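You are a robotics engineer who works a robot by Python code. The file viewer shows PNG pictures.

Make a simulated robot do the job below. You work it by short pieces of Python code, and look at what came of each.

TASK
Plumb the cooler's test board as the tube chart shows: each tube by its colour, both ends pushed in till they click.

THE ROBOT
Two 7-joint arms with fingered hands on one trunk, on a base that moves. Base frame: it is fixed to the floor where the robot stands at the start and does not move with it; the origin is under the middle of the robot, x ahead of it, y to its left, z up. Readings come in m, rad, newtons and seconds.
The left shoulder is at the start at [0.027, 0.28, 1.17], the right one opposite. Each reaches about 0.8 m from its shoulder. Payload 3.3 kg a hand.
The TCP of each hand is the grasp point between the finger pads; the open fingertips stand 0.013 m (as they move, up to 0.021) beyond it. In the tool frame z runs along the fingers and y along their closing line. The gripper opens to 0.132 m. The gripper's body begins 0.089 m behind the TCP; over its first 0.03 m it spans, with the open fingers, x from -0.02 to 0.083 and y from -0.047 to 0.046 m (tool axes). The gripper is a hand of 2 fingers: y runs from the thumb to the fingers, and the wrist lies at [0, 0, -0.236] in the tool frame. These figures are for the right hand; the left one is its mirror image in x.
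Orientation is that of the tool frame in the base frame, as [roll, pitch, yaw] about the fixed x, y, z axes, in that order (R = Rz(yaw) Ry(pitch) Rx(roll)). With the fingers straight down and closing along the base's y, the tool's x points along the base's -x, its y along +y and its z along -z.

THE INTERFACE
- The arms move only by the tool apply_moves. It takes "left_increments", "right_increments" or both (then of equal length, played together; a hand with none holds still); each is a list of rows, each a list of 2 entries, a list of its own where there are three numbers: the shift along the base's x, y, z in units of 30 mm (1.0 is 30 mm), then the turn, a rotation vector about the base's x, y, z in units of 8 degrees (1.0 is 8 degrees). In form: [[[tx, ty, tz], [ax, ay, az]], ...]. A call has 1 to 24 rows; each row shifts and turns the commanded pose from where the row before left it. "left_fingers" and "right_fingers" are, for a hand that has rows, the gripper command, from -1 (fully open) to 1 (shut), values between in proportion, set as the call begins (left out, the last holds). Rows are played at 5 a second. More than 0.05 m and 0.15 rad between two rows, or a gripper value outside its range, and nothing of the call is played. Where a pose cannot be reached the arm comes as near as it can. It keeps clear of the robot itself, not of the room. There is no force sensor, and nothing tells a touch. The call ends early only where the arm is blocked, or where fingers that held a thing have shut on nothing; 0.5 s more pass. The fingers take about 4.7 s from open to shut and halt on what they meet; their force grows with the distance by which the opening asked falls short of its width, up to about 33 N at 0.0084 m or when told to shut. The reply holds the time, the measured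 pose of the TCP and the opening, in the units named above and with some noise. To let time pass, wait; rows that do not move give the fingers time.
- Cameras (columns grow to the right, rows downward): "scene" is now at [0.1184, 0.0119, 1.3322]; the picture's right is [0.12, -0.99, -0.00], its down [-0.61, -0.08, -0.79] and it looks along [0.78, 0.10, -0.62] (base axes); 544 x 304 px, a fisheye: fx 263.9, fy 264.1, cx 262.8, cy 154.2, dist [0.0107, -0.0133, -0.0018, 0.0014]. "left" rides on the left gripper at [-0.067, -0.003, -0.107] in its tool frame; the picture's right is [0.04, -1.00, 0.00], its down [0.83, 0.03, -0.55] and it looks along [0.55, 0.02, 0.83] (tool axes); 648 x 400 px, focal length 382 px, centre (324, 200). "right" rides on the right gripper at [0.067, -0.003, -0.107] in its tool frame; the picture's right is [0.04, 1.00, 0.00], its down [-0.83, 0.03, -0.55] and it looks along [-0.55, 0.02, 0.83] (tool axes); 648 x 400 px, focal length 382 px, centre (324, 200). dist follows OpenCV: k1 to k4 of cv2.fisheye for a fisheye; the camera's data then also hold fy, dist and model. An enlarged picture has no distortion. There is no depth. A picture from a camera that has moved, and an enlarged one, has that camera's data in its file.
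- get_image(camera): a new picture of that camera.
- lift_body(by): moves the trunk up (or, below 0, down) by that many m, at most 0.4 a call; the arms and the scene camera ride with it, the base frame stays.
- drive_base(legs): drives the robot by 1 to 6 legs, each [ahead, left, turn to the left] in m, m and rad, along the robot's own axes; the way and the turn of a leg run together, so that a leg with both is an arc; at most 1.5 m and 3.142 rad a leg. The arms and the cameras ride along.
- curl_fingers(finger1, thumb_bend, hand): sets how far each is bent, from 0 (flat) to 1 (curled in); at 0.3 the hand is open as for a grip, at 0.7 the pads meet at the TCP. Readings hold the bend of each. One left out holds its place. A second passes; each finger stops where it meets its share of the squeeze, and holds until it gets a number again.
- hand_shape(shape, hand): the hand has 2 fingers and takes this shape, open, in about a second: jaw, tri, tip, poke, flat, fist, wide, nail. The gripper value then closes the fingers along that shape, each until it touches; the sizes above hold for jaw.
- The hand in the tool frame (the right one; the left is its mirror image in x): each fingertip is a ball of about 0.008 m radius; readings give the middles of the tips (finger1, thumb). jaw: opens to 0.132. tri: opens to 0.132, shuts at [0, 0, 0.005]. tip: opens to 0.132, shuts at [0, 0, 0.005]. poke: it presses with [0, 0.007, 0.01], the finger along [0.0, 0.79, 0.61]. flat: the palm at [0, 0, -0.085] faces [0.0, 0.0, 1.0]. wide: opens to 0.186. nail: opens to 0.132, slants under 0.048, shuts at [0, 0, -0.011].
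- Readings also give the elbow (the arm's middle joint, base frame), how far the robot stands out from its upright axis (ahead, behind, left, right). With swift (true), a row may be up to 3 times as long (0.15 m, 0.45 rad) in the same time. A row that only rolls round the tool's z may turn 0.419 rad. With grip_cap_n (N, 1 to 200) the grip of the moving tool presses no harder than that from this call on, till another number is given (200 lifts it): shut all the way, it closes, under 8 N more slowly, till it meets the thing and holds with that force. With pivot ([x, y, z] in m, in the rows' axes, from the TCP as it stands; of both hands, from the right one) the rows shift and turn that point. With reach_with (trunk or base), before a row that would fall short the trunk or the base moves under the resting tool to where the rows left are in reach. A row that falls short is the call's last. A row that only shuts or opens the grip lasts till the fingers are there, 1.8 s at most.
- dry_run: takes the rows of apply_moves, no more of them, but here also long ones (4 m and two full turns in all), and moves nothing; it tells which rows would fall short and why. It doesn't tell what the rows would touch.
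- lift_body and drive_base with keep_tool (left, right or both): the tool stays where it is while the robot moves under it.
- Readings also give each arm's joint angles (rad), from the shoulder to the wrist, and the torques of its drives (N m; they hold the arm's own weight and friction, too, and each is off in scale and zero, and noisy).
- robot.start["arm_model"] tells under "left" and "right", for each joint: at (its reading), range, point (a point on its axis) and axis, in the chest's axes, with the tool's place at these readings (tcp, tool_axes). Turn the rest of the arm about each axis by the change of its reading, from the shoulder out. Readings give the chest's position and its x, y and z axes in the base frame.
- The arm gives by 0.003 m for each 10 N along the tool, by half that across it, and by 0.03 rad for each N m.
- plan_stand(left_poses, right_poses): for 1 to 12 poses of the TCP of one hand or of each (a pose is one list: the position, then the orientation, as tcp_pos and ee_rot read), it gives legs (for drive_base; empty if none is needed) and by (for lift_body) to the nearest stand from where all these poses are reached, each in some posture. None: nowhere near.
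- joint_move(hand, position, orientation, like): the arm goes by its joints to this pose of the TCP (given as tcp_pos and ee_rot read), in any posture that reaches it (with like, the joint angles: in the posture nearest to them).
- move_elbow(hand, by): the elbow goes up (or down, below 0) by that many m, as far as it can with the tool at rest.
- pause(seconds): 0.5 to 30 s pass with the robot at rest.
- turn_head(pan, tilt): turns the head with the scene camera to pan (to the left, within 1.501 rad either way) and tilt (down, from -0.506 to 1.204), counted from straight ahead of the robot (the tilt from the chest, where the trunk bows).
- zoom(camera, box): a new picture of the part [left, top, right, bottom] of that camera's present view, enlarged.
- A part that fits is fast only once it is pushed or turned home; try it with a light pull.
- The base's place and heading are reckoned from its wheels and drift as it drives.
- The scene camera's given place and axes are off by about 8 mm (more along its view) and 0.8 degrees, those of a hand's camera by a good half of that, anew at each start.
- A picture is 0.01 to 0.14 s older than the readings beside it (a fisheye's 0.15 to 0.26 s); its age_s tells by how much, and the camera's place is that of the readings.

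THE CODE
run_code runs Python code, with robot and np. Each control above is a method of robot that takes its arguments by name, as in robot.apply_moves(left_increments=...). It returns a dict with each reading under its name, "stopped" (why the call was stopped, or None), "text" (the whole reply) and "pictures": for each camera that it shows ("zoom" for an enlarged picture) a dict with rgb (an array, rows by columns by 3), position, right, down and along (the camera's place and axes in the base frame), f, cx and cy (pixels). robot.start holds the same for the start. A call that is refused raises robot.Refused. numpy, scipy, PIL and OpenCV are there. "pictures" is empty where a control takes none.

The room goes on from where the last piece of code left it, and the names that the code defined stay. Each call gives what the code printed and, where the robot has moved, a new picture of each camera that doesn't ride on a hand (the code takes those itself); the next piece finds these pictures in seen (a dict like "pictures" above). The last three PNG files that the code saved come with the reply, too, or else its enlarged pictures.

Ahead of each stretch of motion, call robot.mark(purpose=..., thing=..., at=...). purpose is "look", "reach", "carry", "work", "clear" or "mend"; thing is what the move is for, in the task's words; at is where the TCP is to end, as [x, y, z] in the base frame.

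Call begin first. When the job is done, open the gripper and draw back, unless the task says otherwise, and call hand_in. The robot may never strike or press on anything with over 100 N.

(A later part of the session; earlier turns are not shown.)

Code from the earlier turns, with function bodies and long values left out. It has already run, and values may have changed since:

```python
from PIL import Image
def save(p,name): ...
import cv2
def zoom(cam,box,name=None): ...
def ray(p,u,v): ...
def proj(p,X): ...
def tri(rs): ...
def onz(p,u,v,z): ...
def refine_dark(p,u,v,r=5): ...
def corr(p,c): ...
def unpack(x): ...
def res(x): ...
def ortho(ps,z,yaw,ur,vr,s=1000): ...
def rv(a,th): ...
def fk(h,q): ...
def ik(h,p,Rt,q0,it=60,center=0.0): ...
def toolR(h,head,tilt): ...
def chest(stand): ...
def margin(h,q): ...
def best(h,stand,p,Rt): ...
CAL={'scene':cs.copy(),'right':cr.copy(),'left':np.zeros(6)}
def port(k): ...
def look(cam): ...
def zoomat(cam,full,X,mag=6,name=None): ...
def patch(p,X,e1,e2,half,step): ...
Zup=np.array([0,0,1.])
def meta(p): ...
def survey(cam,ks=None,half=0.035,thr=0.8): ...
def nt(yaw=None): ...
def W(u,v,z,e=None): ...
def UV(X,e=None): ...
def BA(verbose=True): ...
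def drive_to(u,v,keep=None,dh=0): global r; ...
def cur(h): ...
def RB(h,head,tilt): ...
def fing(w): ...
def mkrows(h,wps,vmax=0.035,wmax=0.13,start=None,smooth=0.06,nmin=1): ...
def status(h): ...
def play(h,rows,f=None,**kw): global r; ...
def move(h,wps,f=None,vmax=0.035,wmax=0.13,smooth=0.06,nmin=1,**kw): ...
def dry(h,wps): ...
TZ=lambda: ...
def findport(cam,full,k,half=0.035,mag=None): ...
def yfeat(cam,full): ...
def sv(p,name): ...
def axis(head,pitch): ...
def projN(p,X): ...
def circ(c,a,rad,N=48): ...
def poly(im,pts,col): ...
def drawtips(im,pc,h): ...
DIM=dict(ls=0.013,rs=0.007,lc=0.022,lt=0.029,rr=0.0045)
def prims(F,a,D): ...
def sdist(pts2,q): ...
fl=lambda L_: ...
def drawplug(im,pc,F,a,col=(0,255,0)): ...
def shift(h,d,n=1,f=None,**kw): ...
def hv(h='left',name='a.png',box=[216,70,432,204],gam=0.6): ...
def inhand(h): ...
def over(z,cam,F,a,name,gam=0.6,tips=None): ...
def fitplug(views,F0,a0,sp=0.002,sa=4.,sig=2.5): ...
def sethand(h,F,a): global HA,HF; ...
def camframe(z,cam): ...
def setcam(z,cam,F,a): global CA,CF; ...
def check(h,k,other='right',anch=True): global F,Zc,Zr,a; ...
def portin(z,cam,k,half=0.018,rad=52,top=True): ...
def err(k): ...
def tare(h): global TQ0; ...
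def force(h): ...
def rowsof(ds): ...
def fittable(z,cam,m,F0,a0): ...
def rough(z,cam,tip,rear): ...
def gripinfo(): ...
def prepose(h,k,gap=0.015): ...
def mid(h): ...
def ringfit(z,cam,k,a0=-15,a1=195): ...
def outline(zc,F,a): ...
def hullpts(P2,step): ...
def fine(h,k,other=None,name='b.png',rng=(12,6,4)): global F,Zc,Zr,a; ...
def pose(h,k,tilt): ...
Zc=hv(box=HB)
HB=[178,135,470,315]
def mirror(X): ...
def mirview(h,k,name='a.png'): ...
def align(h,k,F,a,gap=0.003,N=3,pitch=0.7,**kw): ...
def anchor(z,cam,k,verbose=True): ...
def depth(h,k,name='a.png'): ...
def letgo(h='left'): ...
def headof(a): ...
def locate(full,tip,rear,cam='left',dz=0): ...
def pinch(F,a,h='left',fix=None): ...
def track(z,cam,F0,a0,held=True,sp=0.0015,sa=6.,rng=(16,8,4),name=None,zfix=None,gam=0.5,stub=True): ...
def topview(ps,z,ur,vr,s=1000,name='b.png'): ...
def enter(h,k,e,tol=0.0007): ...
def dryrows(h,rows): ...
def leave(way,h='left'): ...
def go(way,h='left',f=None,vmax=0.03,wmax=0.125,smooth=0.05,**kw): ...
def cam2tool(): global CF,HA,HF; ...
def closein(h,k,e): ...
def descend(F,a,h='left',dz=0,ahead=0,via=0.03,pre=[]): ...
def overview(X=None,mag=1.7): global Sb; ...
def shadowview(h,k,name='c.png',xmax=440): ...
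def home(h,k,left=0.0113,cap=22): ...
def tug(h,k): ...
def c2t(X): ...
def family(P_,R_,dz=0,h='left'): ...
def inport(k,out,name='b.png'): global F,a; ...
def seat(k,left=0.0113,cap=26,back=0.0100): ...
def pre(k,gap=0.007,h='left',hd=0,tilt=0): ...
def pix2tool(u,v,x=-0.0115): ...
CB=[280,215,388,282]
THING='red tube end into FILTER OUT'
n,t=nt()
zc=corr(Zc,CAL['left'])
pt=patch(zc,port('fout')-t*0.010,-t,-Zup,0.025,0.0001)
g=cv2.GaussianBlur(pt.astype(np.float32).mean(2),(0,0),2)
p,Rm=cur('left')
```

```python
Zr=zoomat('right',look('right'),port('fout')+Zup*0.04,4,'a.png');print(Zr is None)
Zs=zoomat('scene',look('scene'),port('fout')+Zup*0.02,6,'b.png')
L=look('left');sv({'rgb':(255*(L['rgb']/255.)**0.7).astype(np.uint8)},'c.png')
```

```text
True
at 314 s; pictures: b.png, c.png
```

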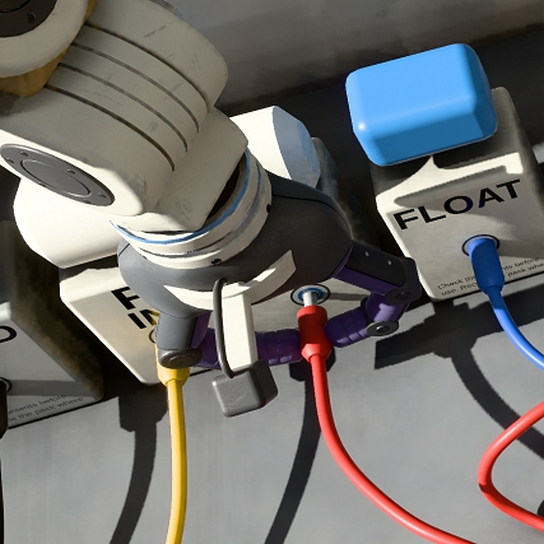

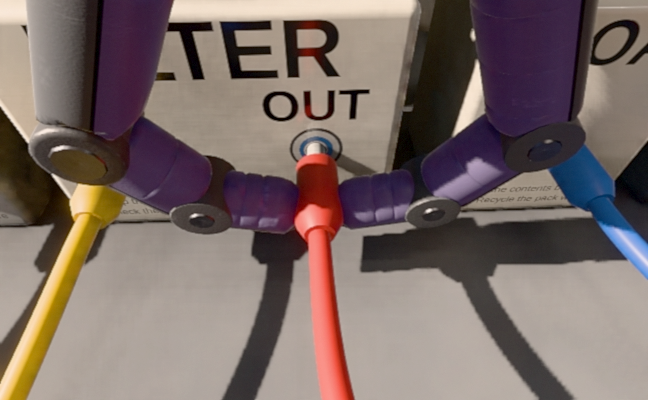

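```python
d=0.012+0.007
rows=[n*d/6-Zup*0.0005]*3+[n*d/6]*3
play('left',rowsof(rows),f=1.0,grip_cap_n=25);force('left');depth('left','fout');hv(name='b.png',box=CB,gam=0.45)
```

```text
t 315.2 stopped None left uvz [0.839  0.0027 0.8898] head -0.7 tilt 7.0 roll 0.0 gap 0.0081 q [0.614, 0.862, -1.047, 1.033, -0.915, -0.401, 0.536] tq [16.3, 10.21, 5.25, -1.04, 3.26, -1.64, -0.08] tips [[-0.0002, 0.0107, -0.0117], [0.0001, -0.0132, -0.0123]] chest [0.2249, -0.2157, 1.4584]
force u,v,z [13.   0.2  0.3]
sleeve front - port (if no slip) [ 0.0009  0.0009 -0.0012]
at 315 s; pictures: scene, a.png, b.png
```

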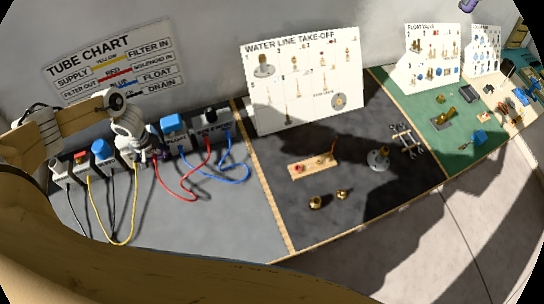

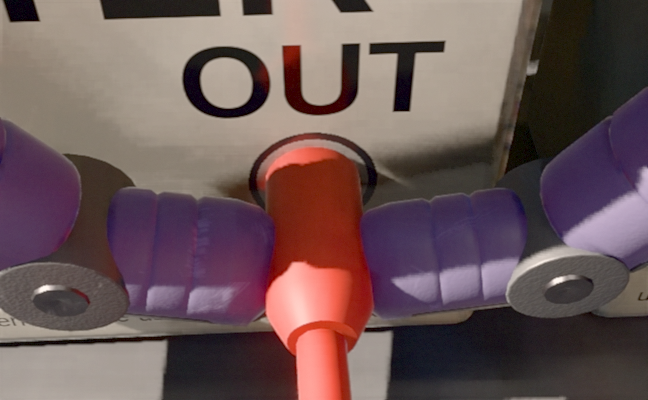

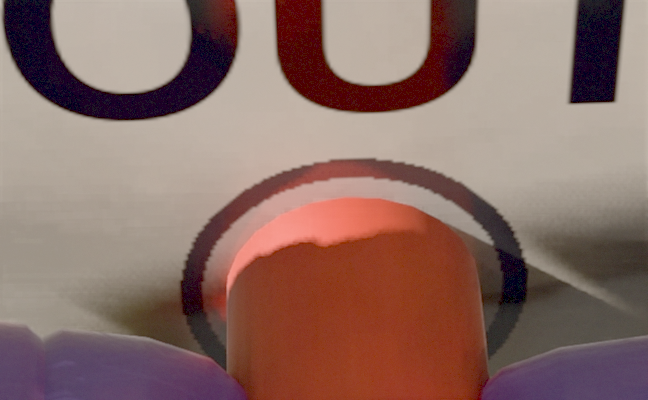

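```python
play('left',rowsof([-n*0.0085/3]*3));force('left');depth('left','fout');hv(name='c.png',box=CB,gam=0.45)
```

```text
t 316.0 stopped None left uvz [0.8384 0.0015 0.8898] head -0.4 tilt 7.5 roll 0.1 gap 0.008 q [0.593, 0.881, -1.038, 1.087, -0.911, -0.424, 0.567] tq [8.21, 6.48, 2.4, 1.38, -0.64, 0.07, 0.04] tips [[-0.0002, 0.0107, -0.0117], [0.0001, -0.0132, -0.0123]] chest [0.2283, -0.2167, 1.4595]
force u,v,z [-2.9  1.1  2.3]
sleeve front - port (if no slip) [-0.0003  0.001  -0.0005]
at 316 s; pictures: scene, a.png, c.png
```

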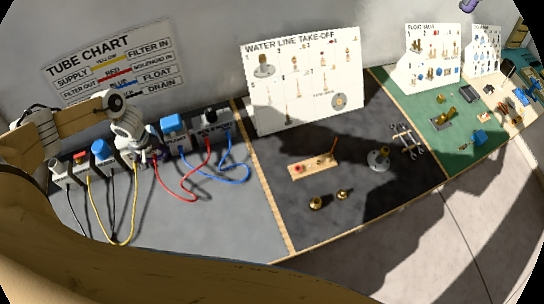

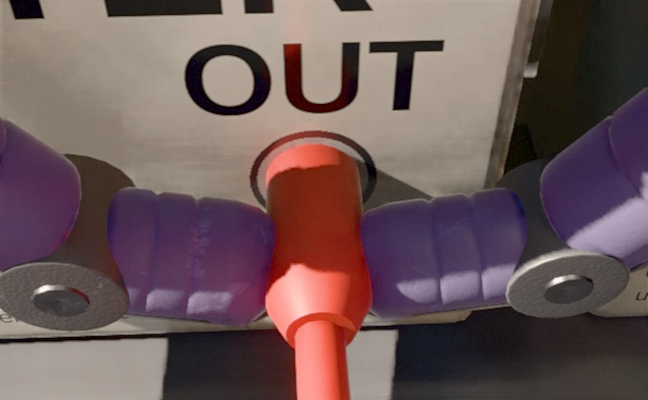

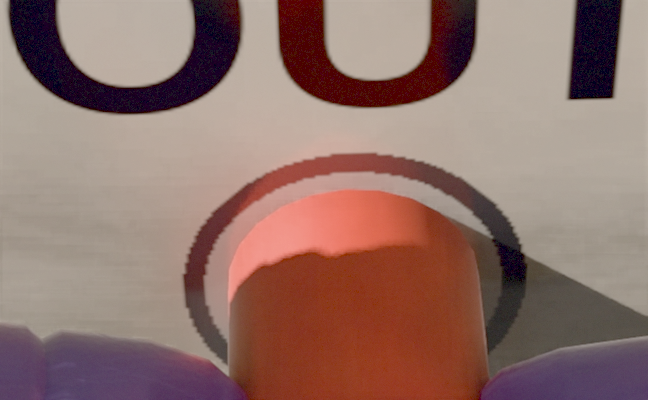

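```python
print(UV(port('fin')),UV(port('fout')),UV(port('float')),UV(port('sin')),UV(port('sout')))
way=[(W(0.79,0.0,0.98),RB('left',0,10)),(W(0.69,0.0,1.06),RB('left',0,15))]
p,Rm=cur('left');rows=rowsof([-n*0.003+Zup*0.008,-n*0.006+Zup*0.016])+mkrows('left',way,start=(p-n*0.009+Zup*0.024,Rm))
if dryrows('left',rows):
    robot.mark(purpose='clear',thing=THING,at=way[-1][0].tolist())
    play('left',rowsof([n*0.001,n*0,n*0,n*0]),f=fing(0.025))
    hv(name='a.png',box=HB)
```

```text
[0.85   0.0729 0.9023] [0.85   0.003  0.9023] [ 0.85   -0.085   0.9023] [ 0.85   -0.173   0.9023] [ 0.85   -0.243   0.9023]
t 317.2 stopped None left uvz [0.8359 0.0021 0.89  ] head -0.4 tilt 7.4 roll -0.0 gap 0.0258 q [0.595, 0.88, -1.038, 1.08, -0.915, -0.419, 0.562] tq [9.66, 6.1, 2.56, 0.88, 0.13, -0.06, -0.05] tips [[0.0005, 0.0208, -0.0112], [-0.0001, -0.022, -0.0115]] chest [0.2281, -0.2167, 1.4584]
at 317 s; pictures: scene, a.png
```

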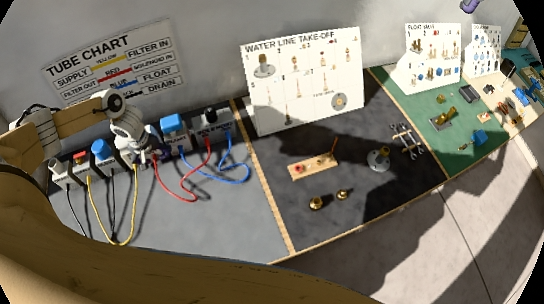

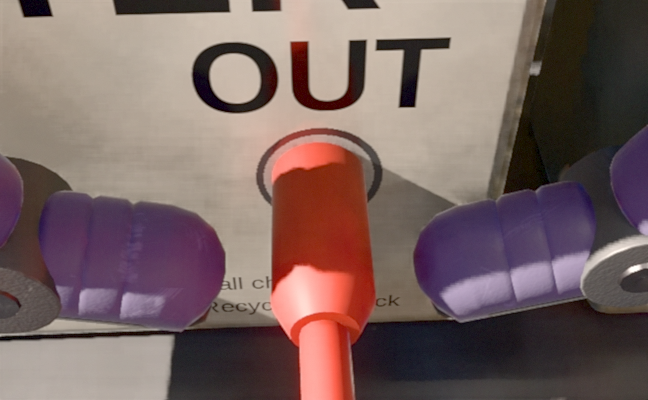

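```python
p,Rm=cur('left');rows=rowsof([-n*0.003+Zup*0.008,-n*0.006+Zup*0.016])+mkrows('left',way,start=(p-n*0.009+Zup*0.024,Rm))
print(len(rows))
if dryrows('left',rows):
    play('left',rows[:3])
    play('left',rows[3:],f=fing(0.07))
L=look('left');sv({'rgb':(255*(L['rgb']/255.)**0.7).astype(np.uint8)},'a.png')
S=look('scene')
zoomat('scene',S,W(0.80,0.17,0.90),3.0,'b.png');zoomat('scene',S,W(0.80,-0.12,0.90),3.0,'c.png')
```

```text
9
t 318.3 stopped None left uvz [0.8189 0.0003 0.9301] head -0.3 tilt 8.1 roll 0.1 gap 0.0251 q [0.599, 1.007, -1.042, 1.377, -1.014, -0.48, 0.768] tq [9.39, 6.21, 3.14, 1.09, 0.02, -0.04, -0.05] tips [[0.0004, 0.0208, -0.0112], [-0.0002, -0.021, -0.0114]] chest [0.228, -0.2161, 1.4576]
t 319.9 stopped None left uvz [0.6927 0.0022 1.0621] head -0.4 tilt 15.1 roll 0.1 gap 0.0703 q [1.155, 1.197, -1.649, 2.417, -1.457, -0.7, 1.901] tq [7.26, 2.6, 2.74, 1.64, -0.18, -0.17, -0.06] tips [[-0.0001, 0.043, 0.0042], [-0.0003, -0.043, 0.0044]] chest [0.2277, -0.2165, 1.4581]
at 320 s; pictures: scene, a.png, b.png, c.png
```

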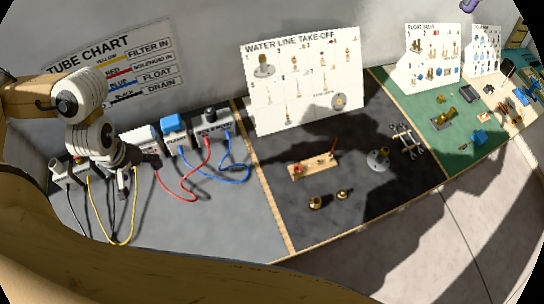

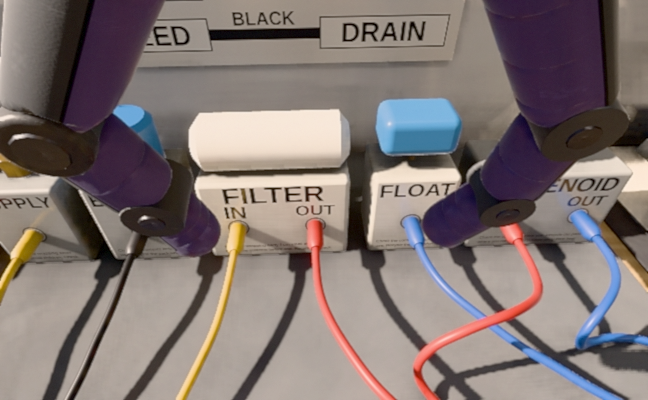

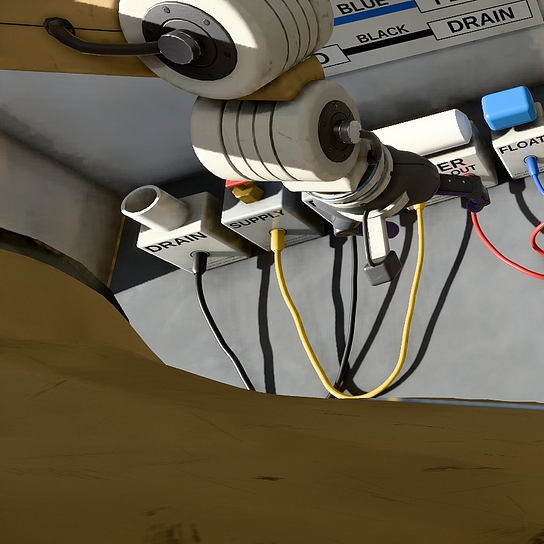

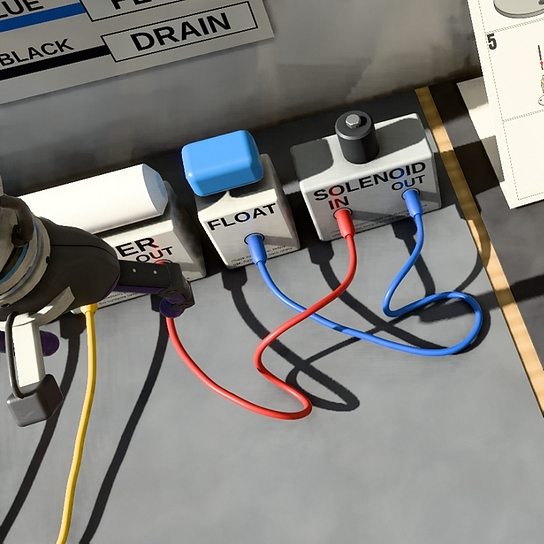

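```python
def tile(cam,P,k,half):
    z=zoomat(cam,P,port(k),6)
    if z is None:return np.zeros((300,300,3),np.uint8)
    im=z['rgb'];d=port(k)-np.array(z['position']);al=d@np.array(z['along'])
    x=z['cx']+z['f']*(d@np.array(z['right']))/al;y=z['cy']+z['f']*(d@np.array(z['down']))/al
    c=cv2.getRectSubPix(np.ascontiguousarray(im),(2*half,2*half),(float(x),float(y)))
    c=cv2.resize(c,(300,300),interpolation=cv2.INTER_CUBIC);c=(255*(c/255.)**0.75).astype(np.uint8)
    cv2.putText(c,k,(4,18),0,0.6,(0,255,0),2);return c
L=look('left');S=look('scene')
A=[tile('left',L,k,110) for k in ['supply','bleed','fin','fout','float','sout']]
Image.fromarray(np.vstack([np.hstack(A[:3]),np.hstack(A[3:])])).save('a.png')
B=[tile('scene',S,k,55) for k in ['drain','supply','fin','float','sin','sout']]
Image.fromarray(np.vstack([np.hstack(B[:3]),np.hstack(B[3:])])).save('b.png')
z=robot.zoom(camera='scene',box=[35,10,195,120])['pictures']['zoom'];Image.fromarray(z['rgb']).save('c.png')
```

```text
at 320 s; pictures: a.png, b.png, c.png
```

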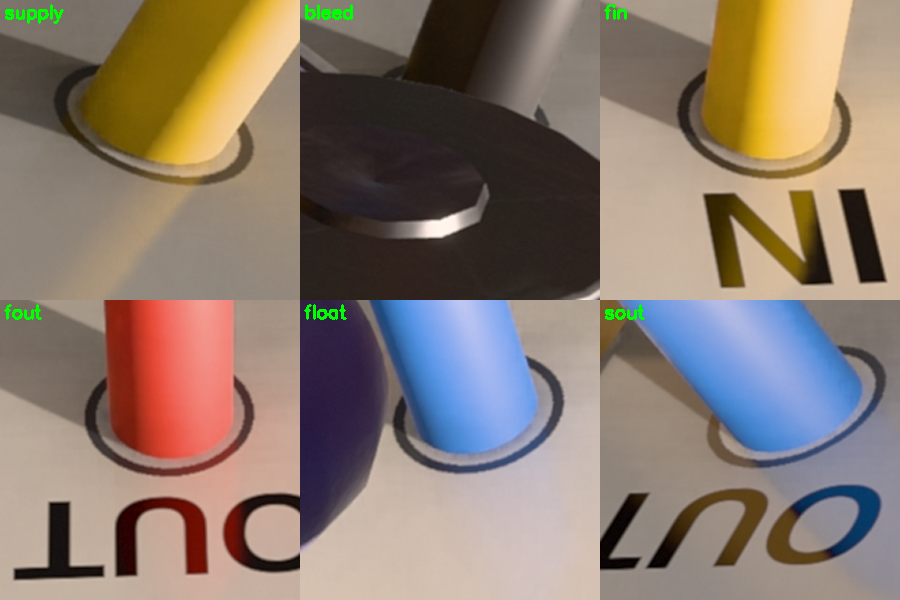

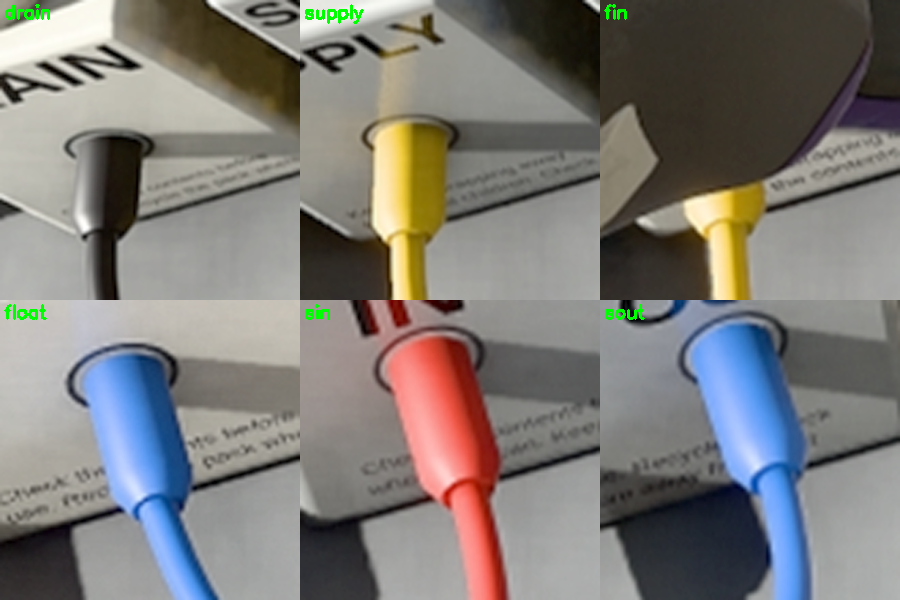

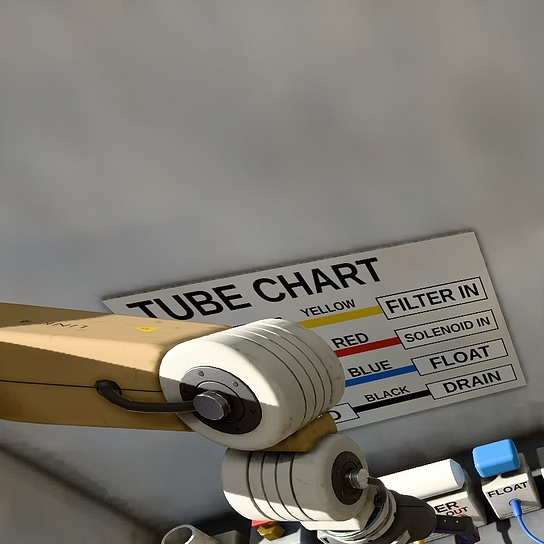

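```python
p,Rm=cur('left')
robot.mark(purpose='clear',thing='test board',at=p.tolist())
play('left',rowsof([n*0]),f=-1.0)
L=look('left');sv({'rgb':(255*(L['rgb']/255.)**0.7).astype(np.uint8)},'b.png')
A=[tile('left',L,k,110)[::-1,::-1] for k in ['bleed','fout','sin']]
Image.fromarray(np.hstack(A)).save('a.png')
```

```text
t 321.0 stopped None left uvz [0.6933 0.0019 1.0623] head -0.4 tilt 15.0 roll -0.0 gap 0.1309 q [1.157, 1.196, -1.646, 2.416, -1.461, -0.693, 1.901] tq [6.99, 1.95, 2.31, 1.32, -0.16, -0.2, -0.03] tips [[-0.0002, 0.0738, 0.0051], [0.0003, -0.0752, 0.0034]] chest [0.2278, -0.2163, 1.4579]
at 321 s; pictures: scene, b.png, a.png
```

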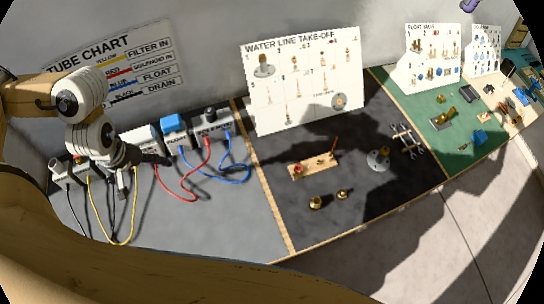

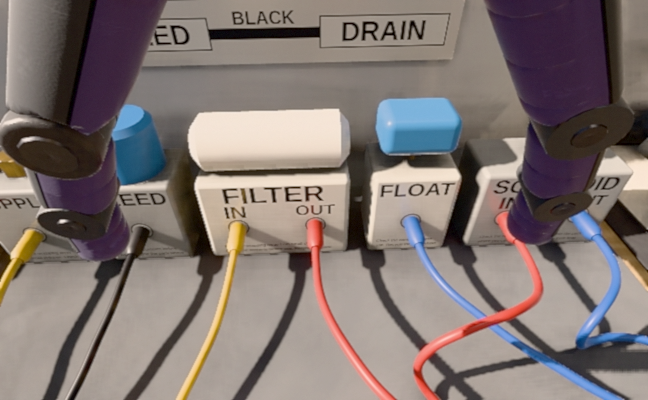

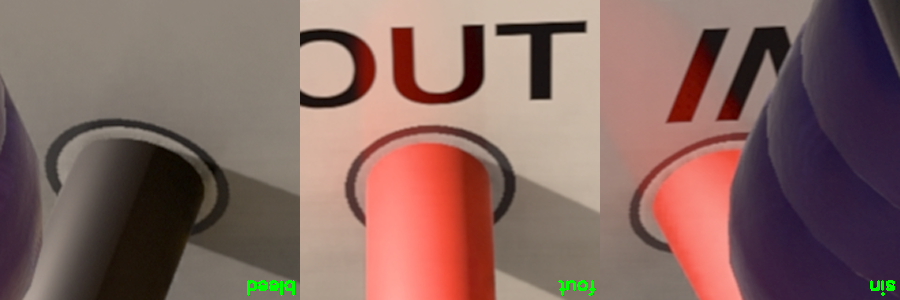

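Request:
hand_in()

```text
Handed in.
```

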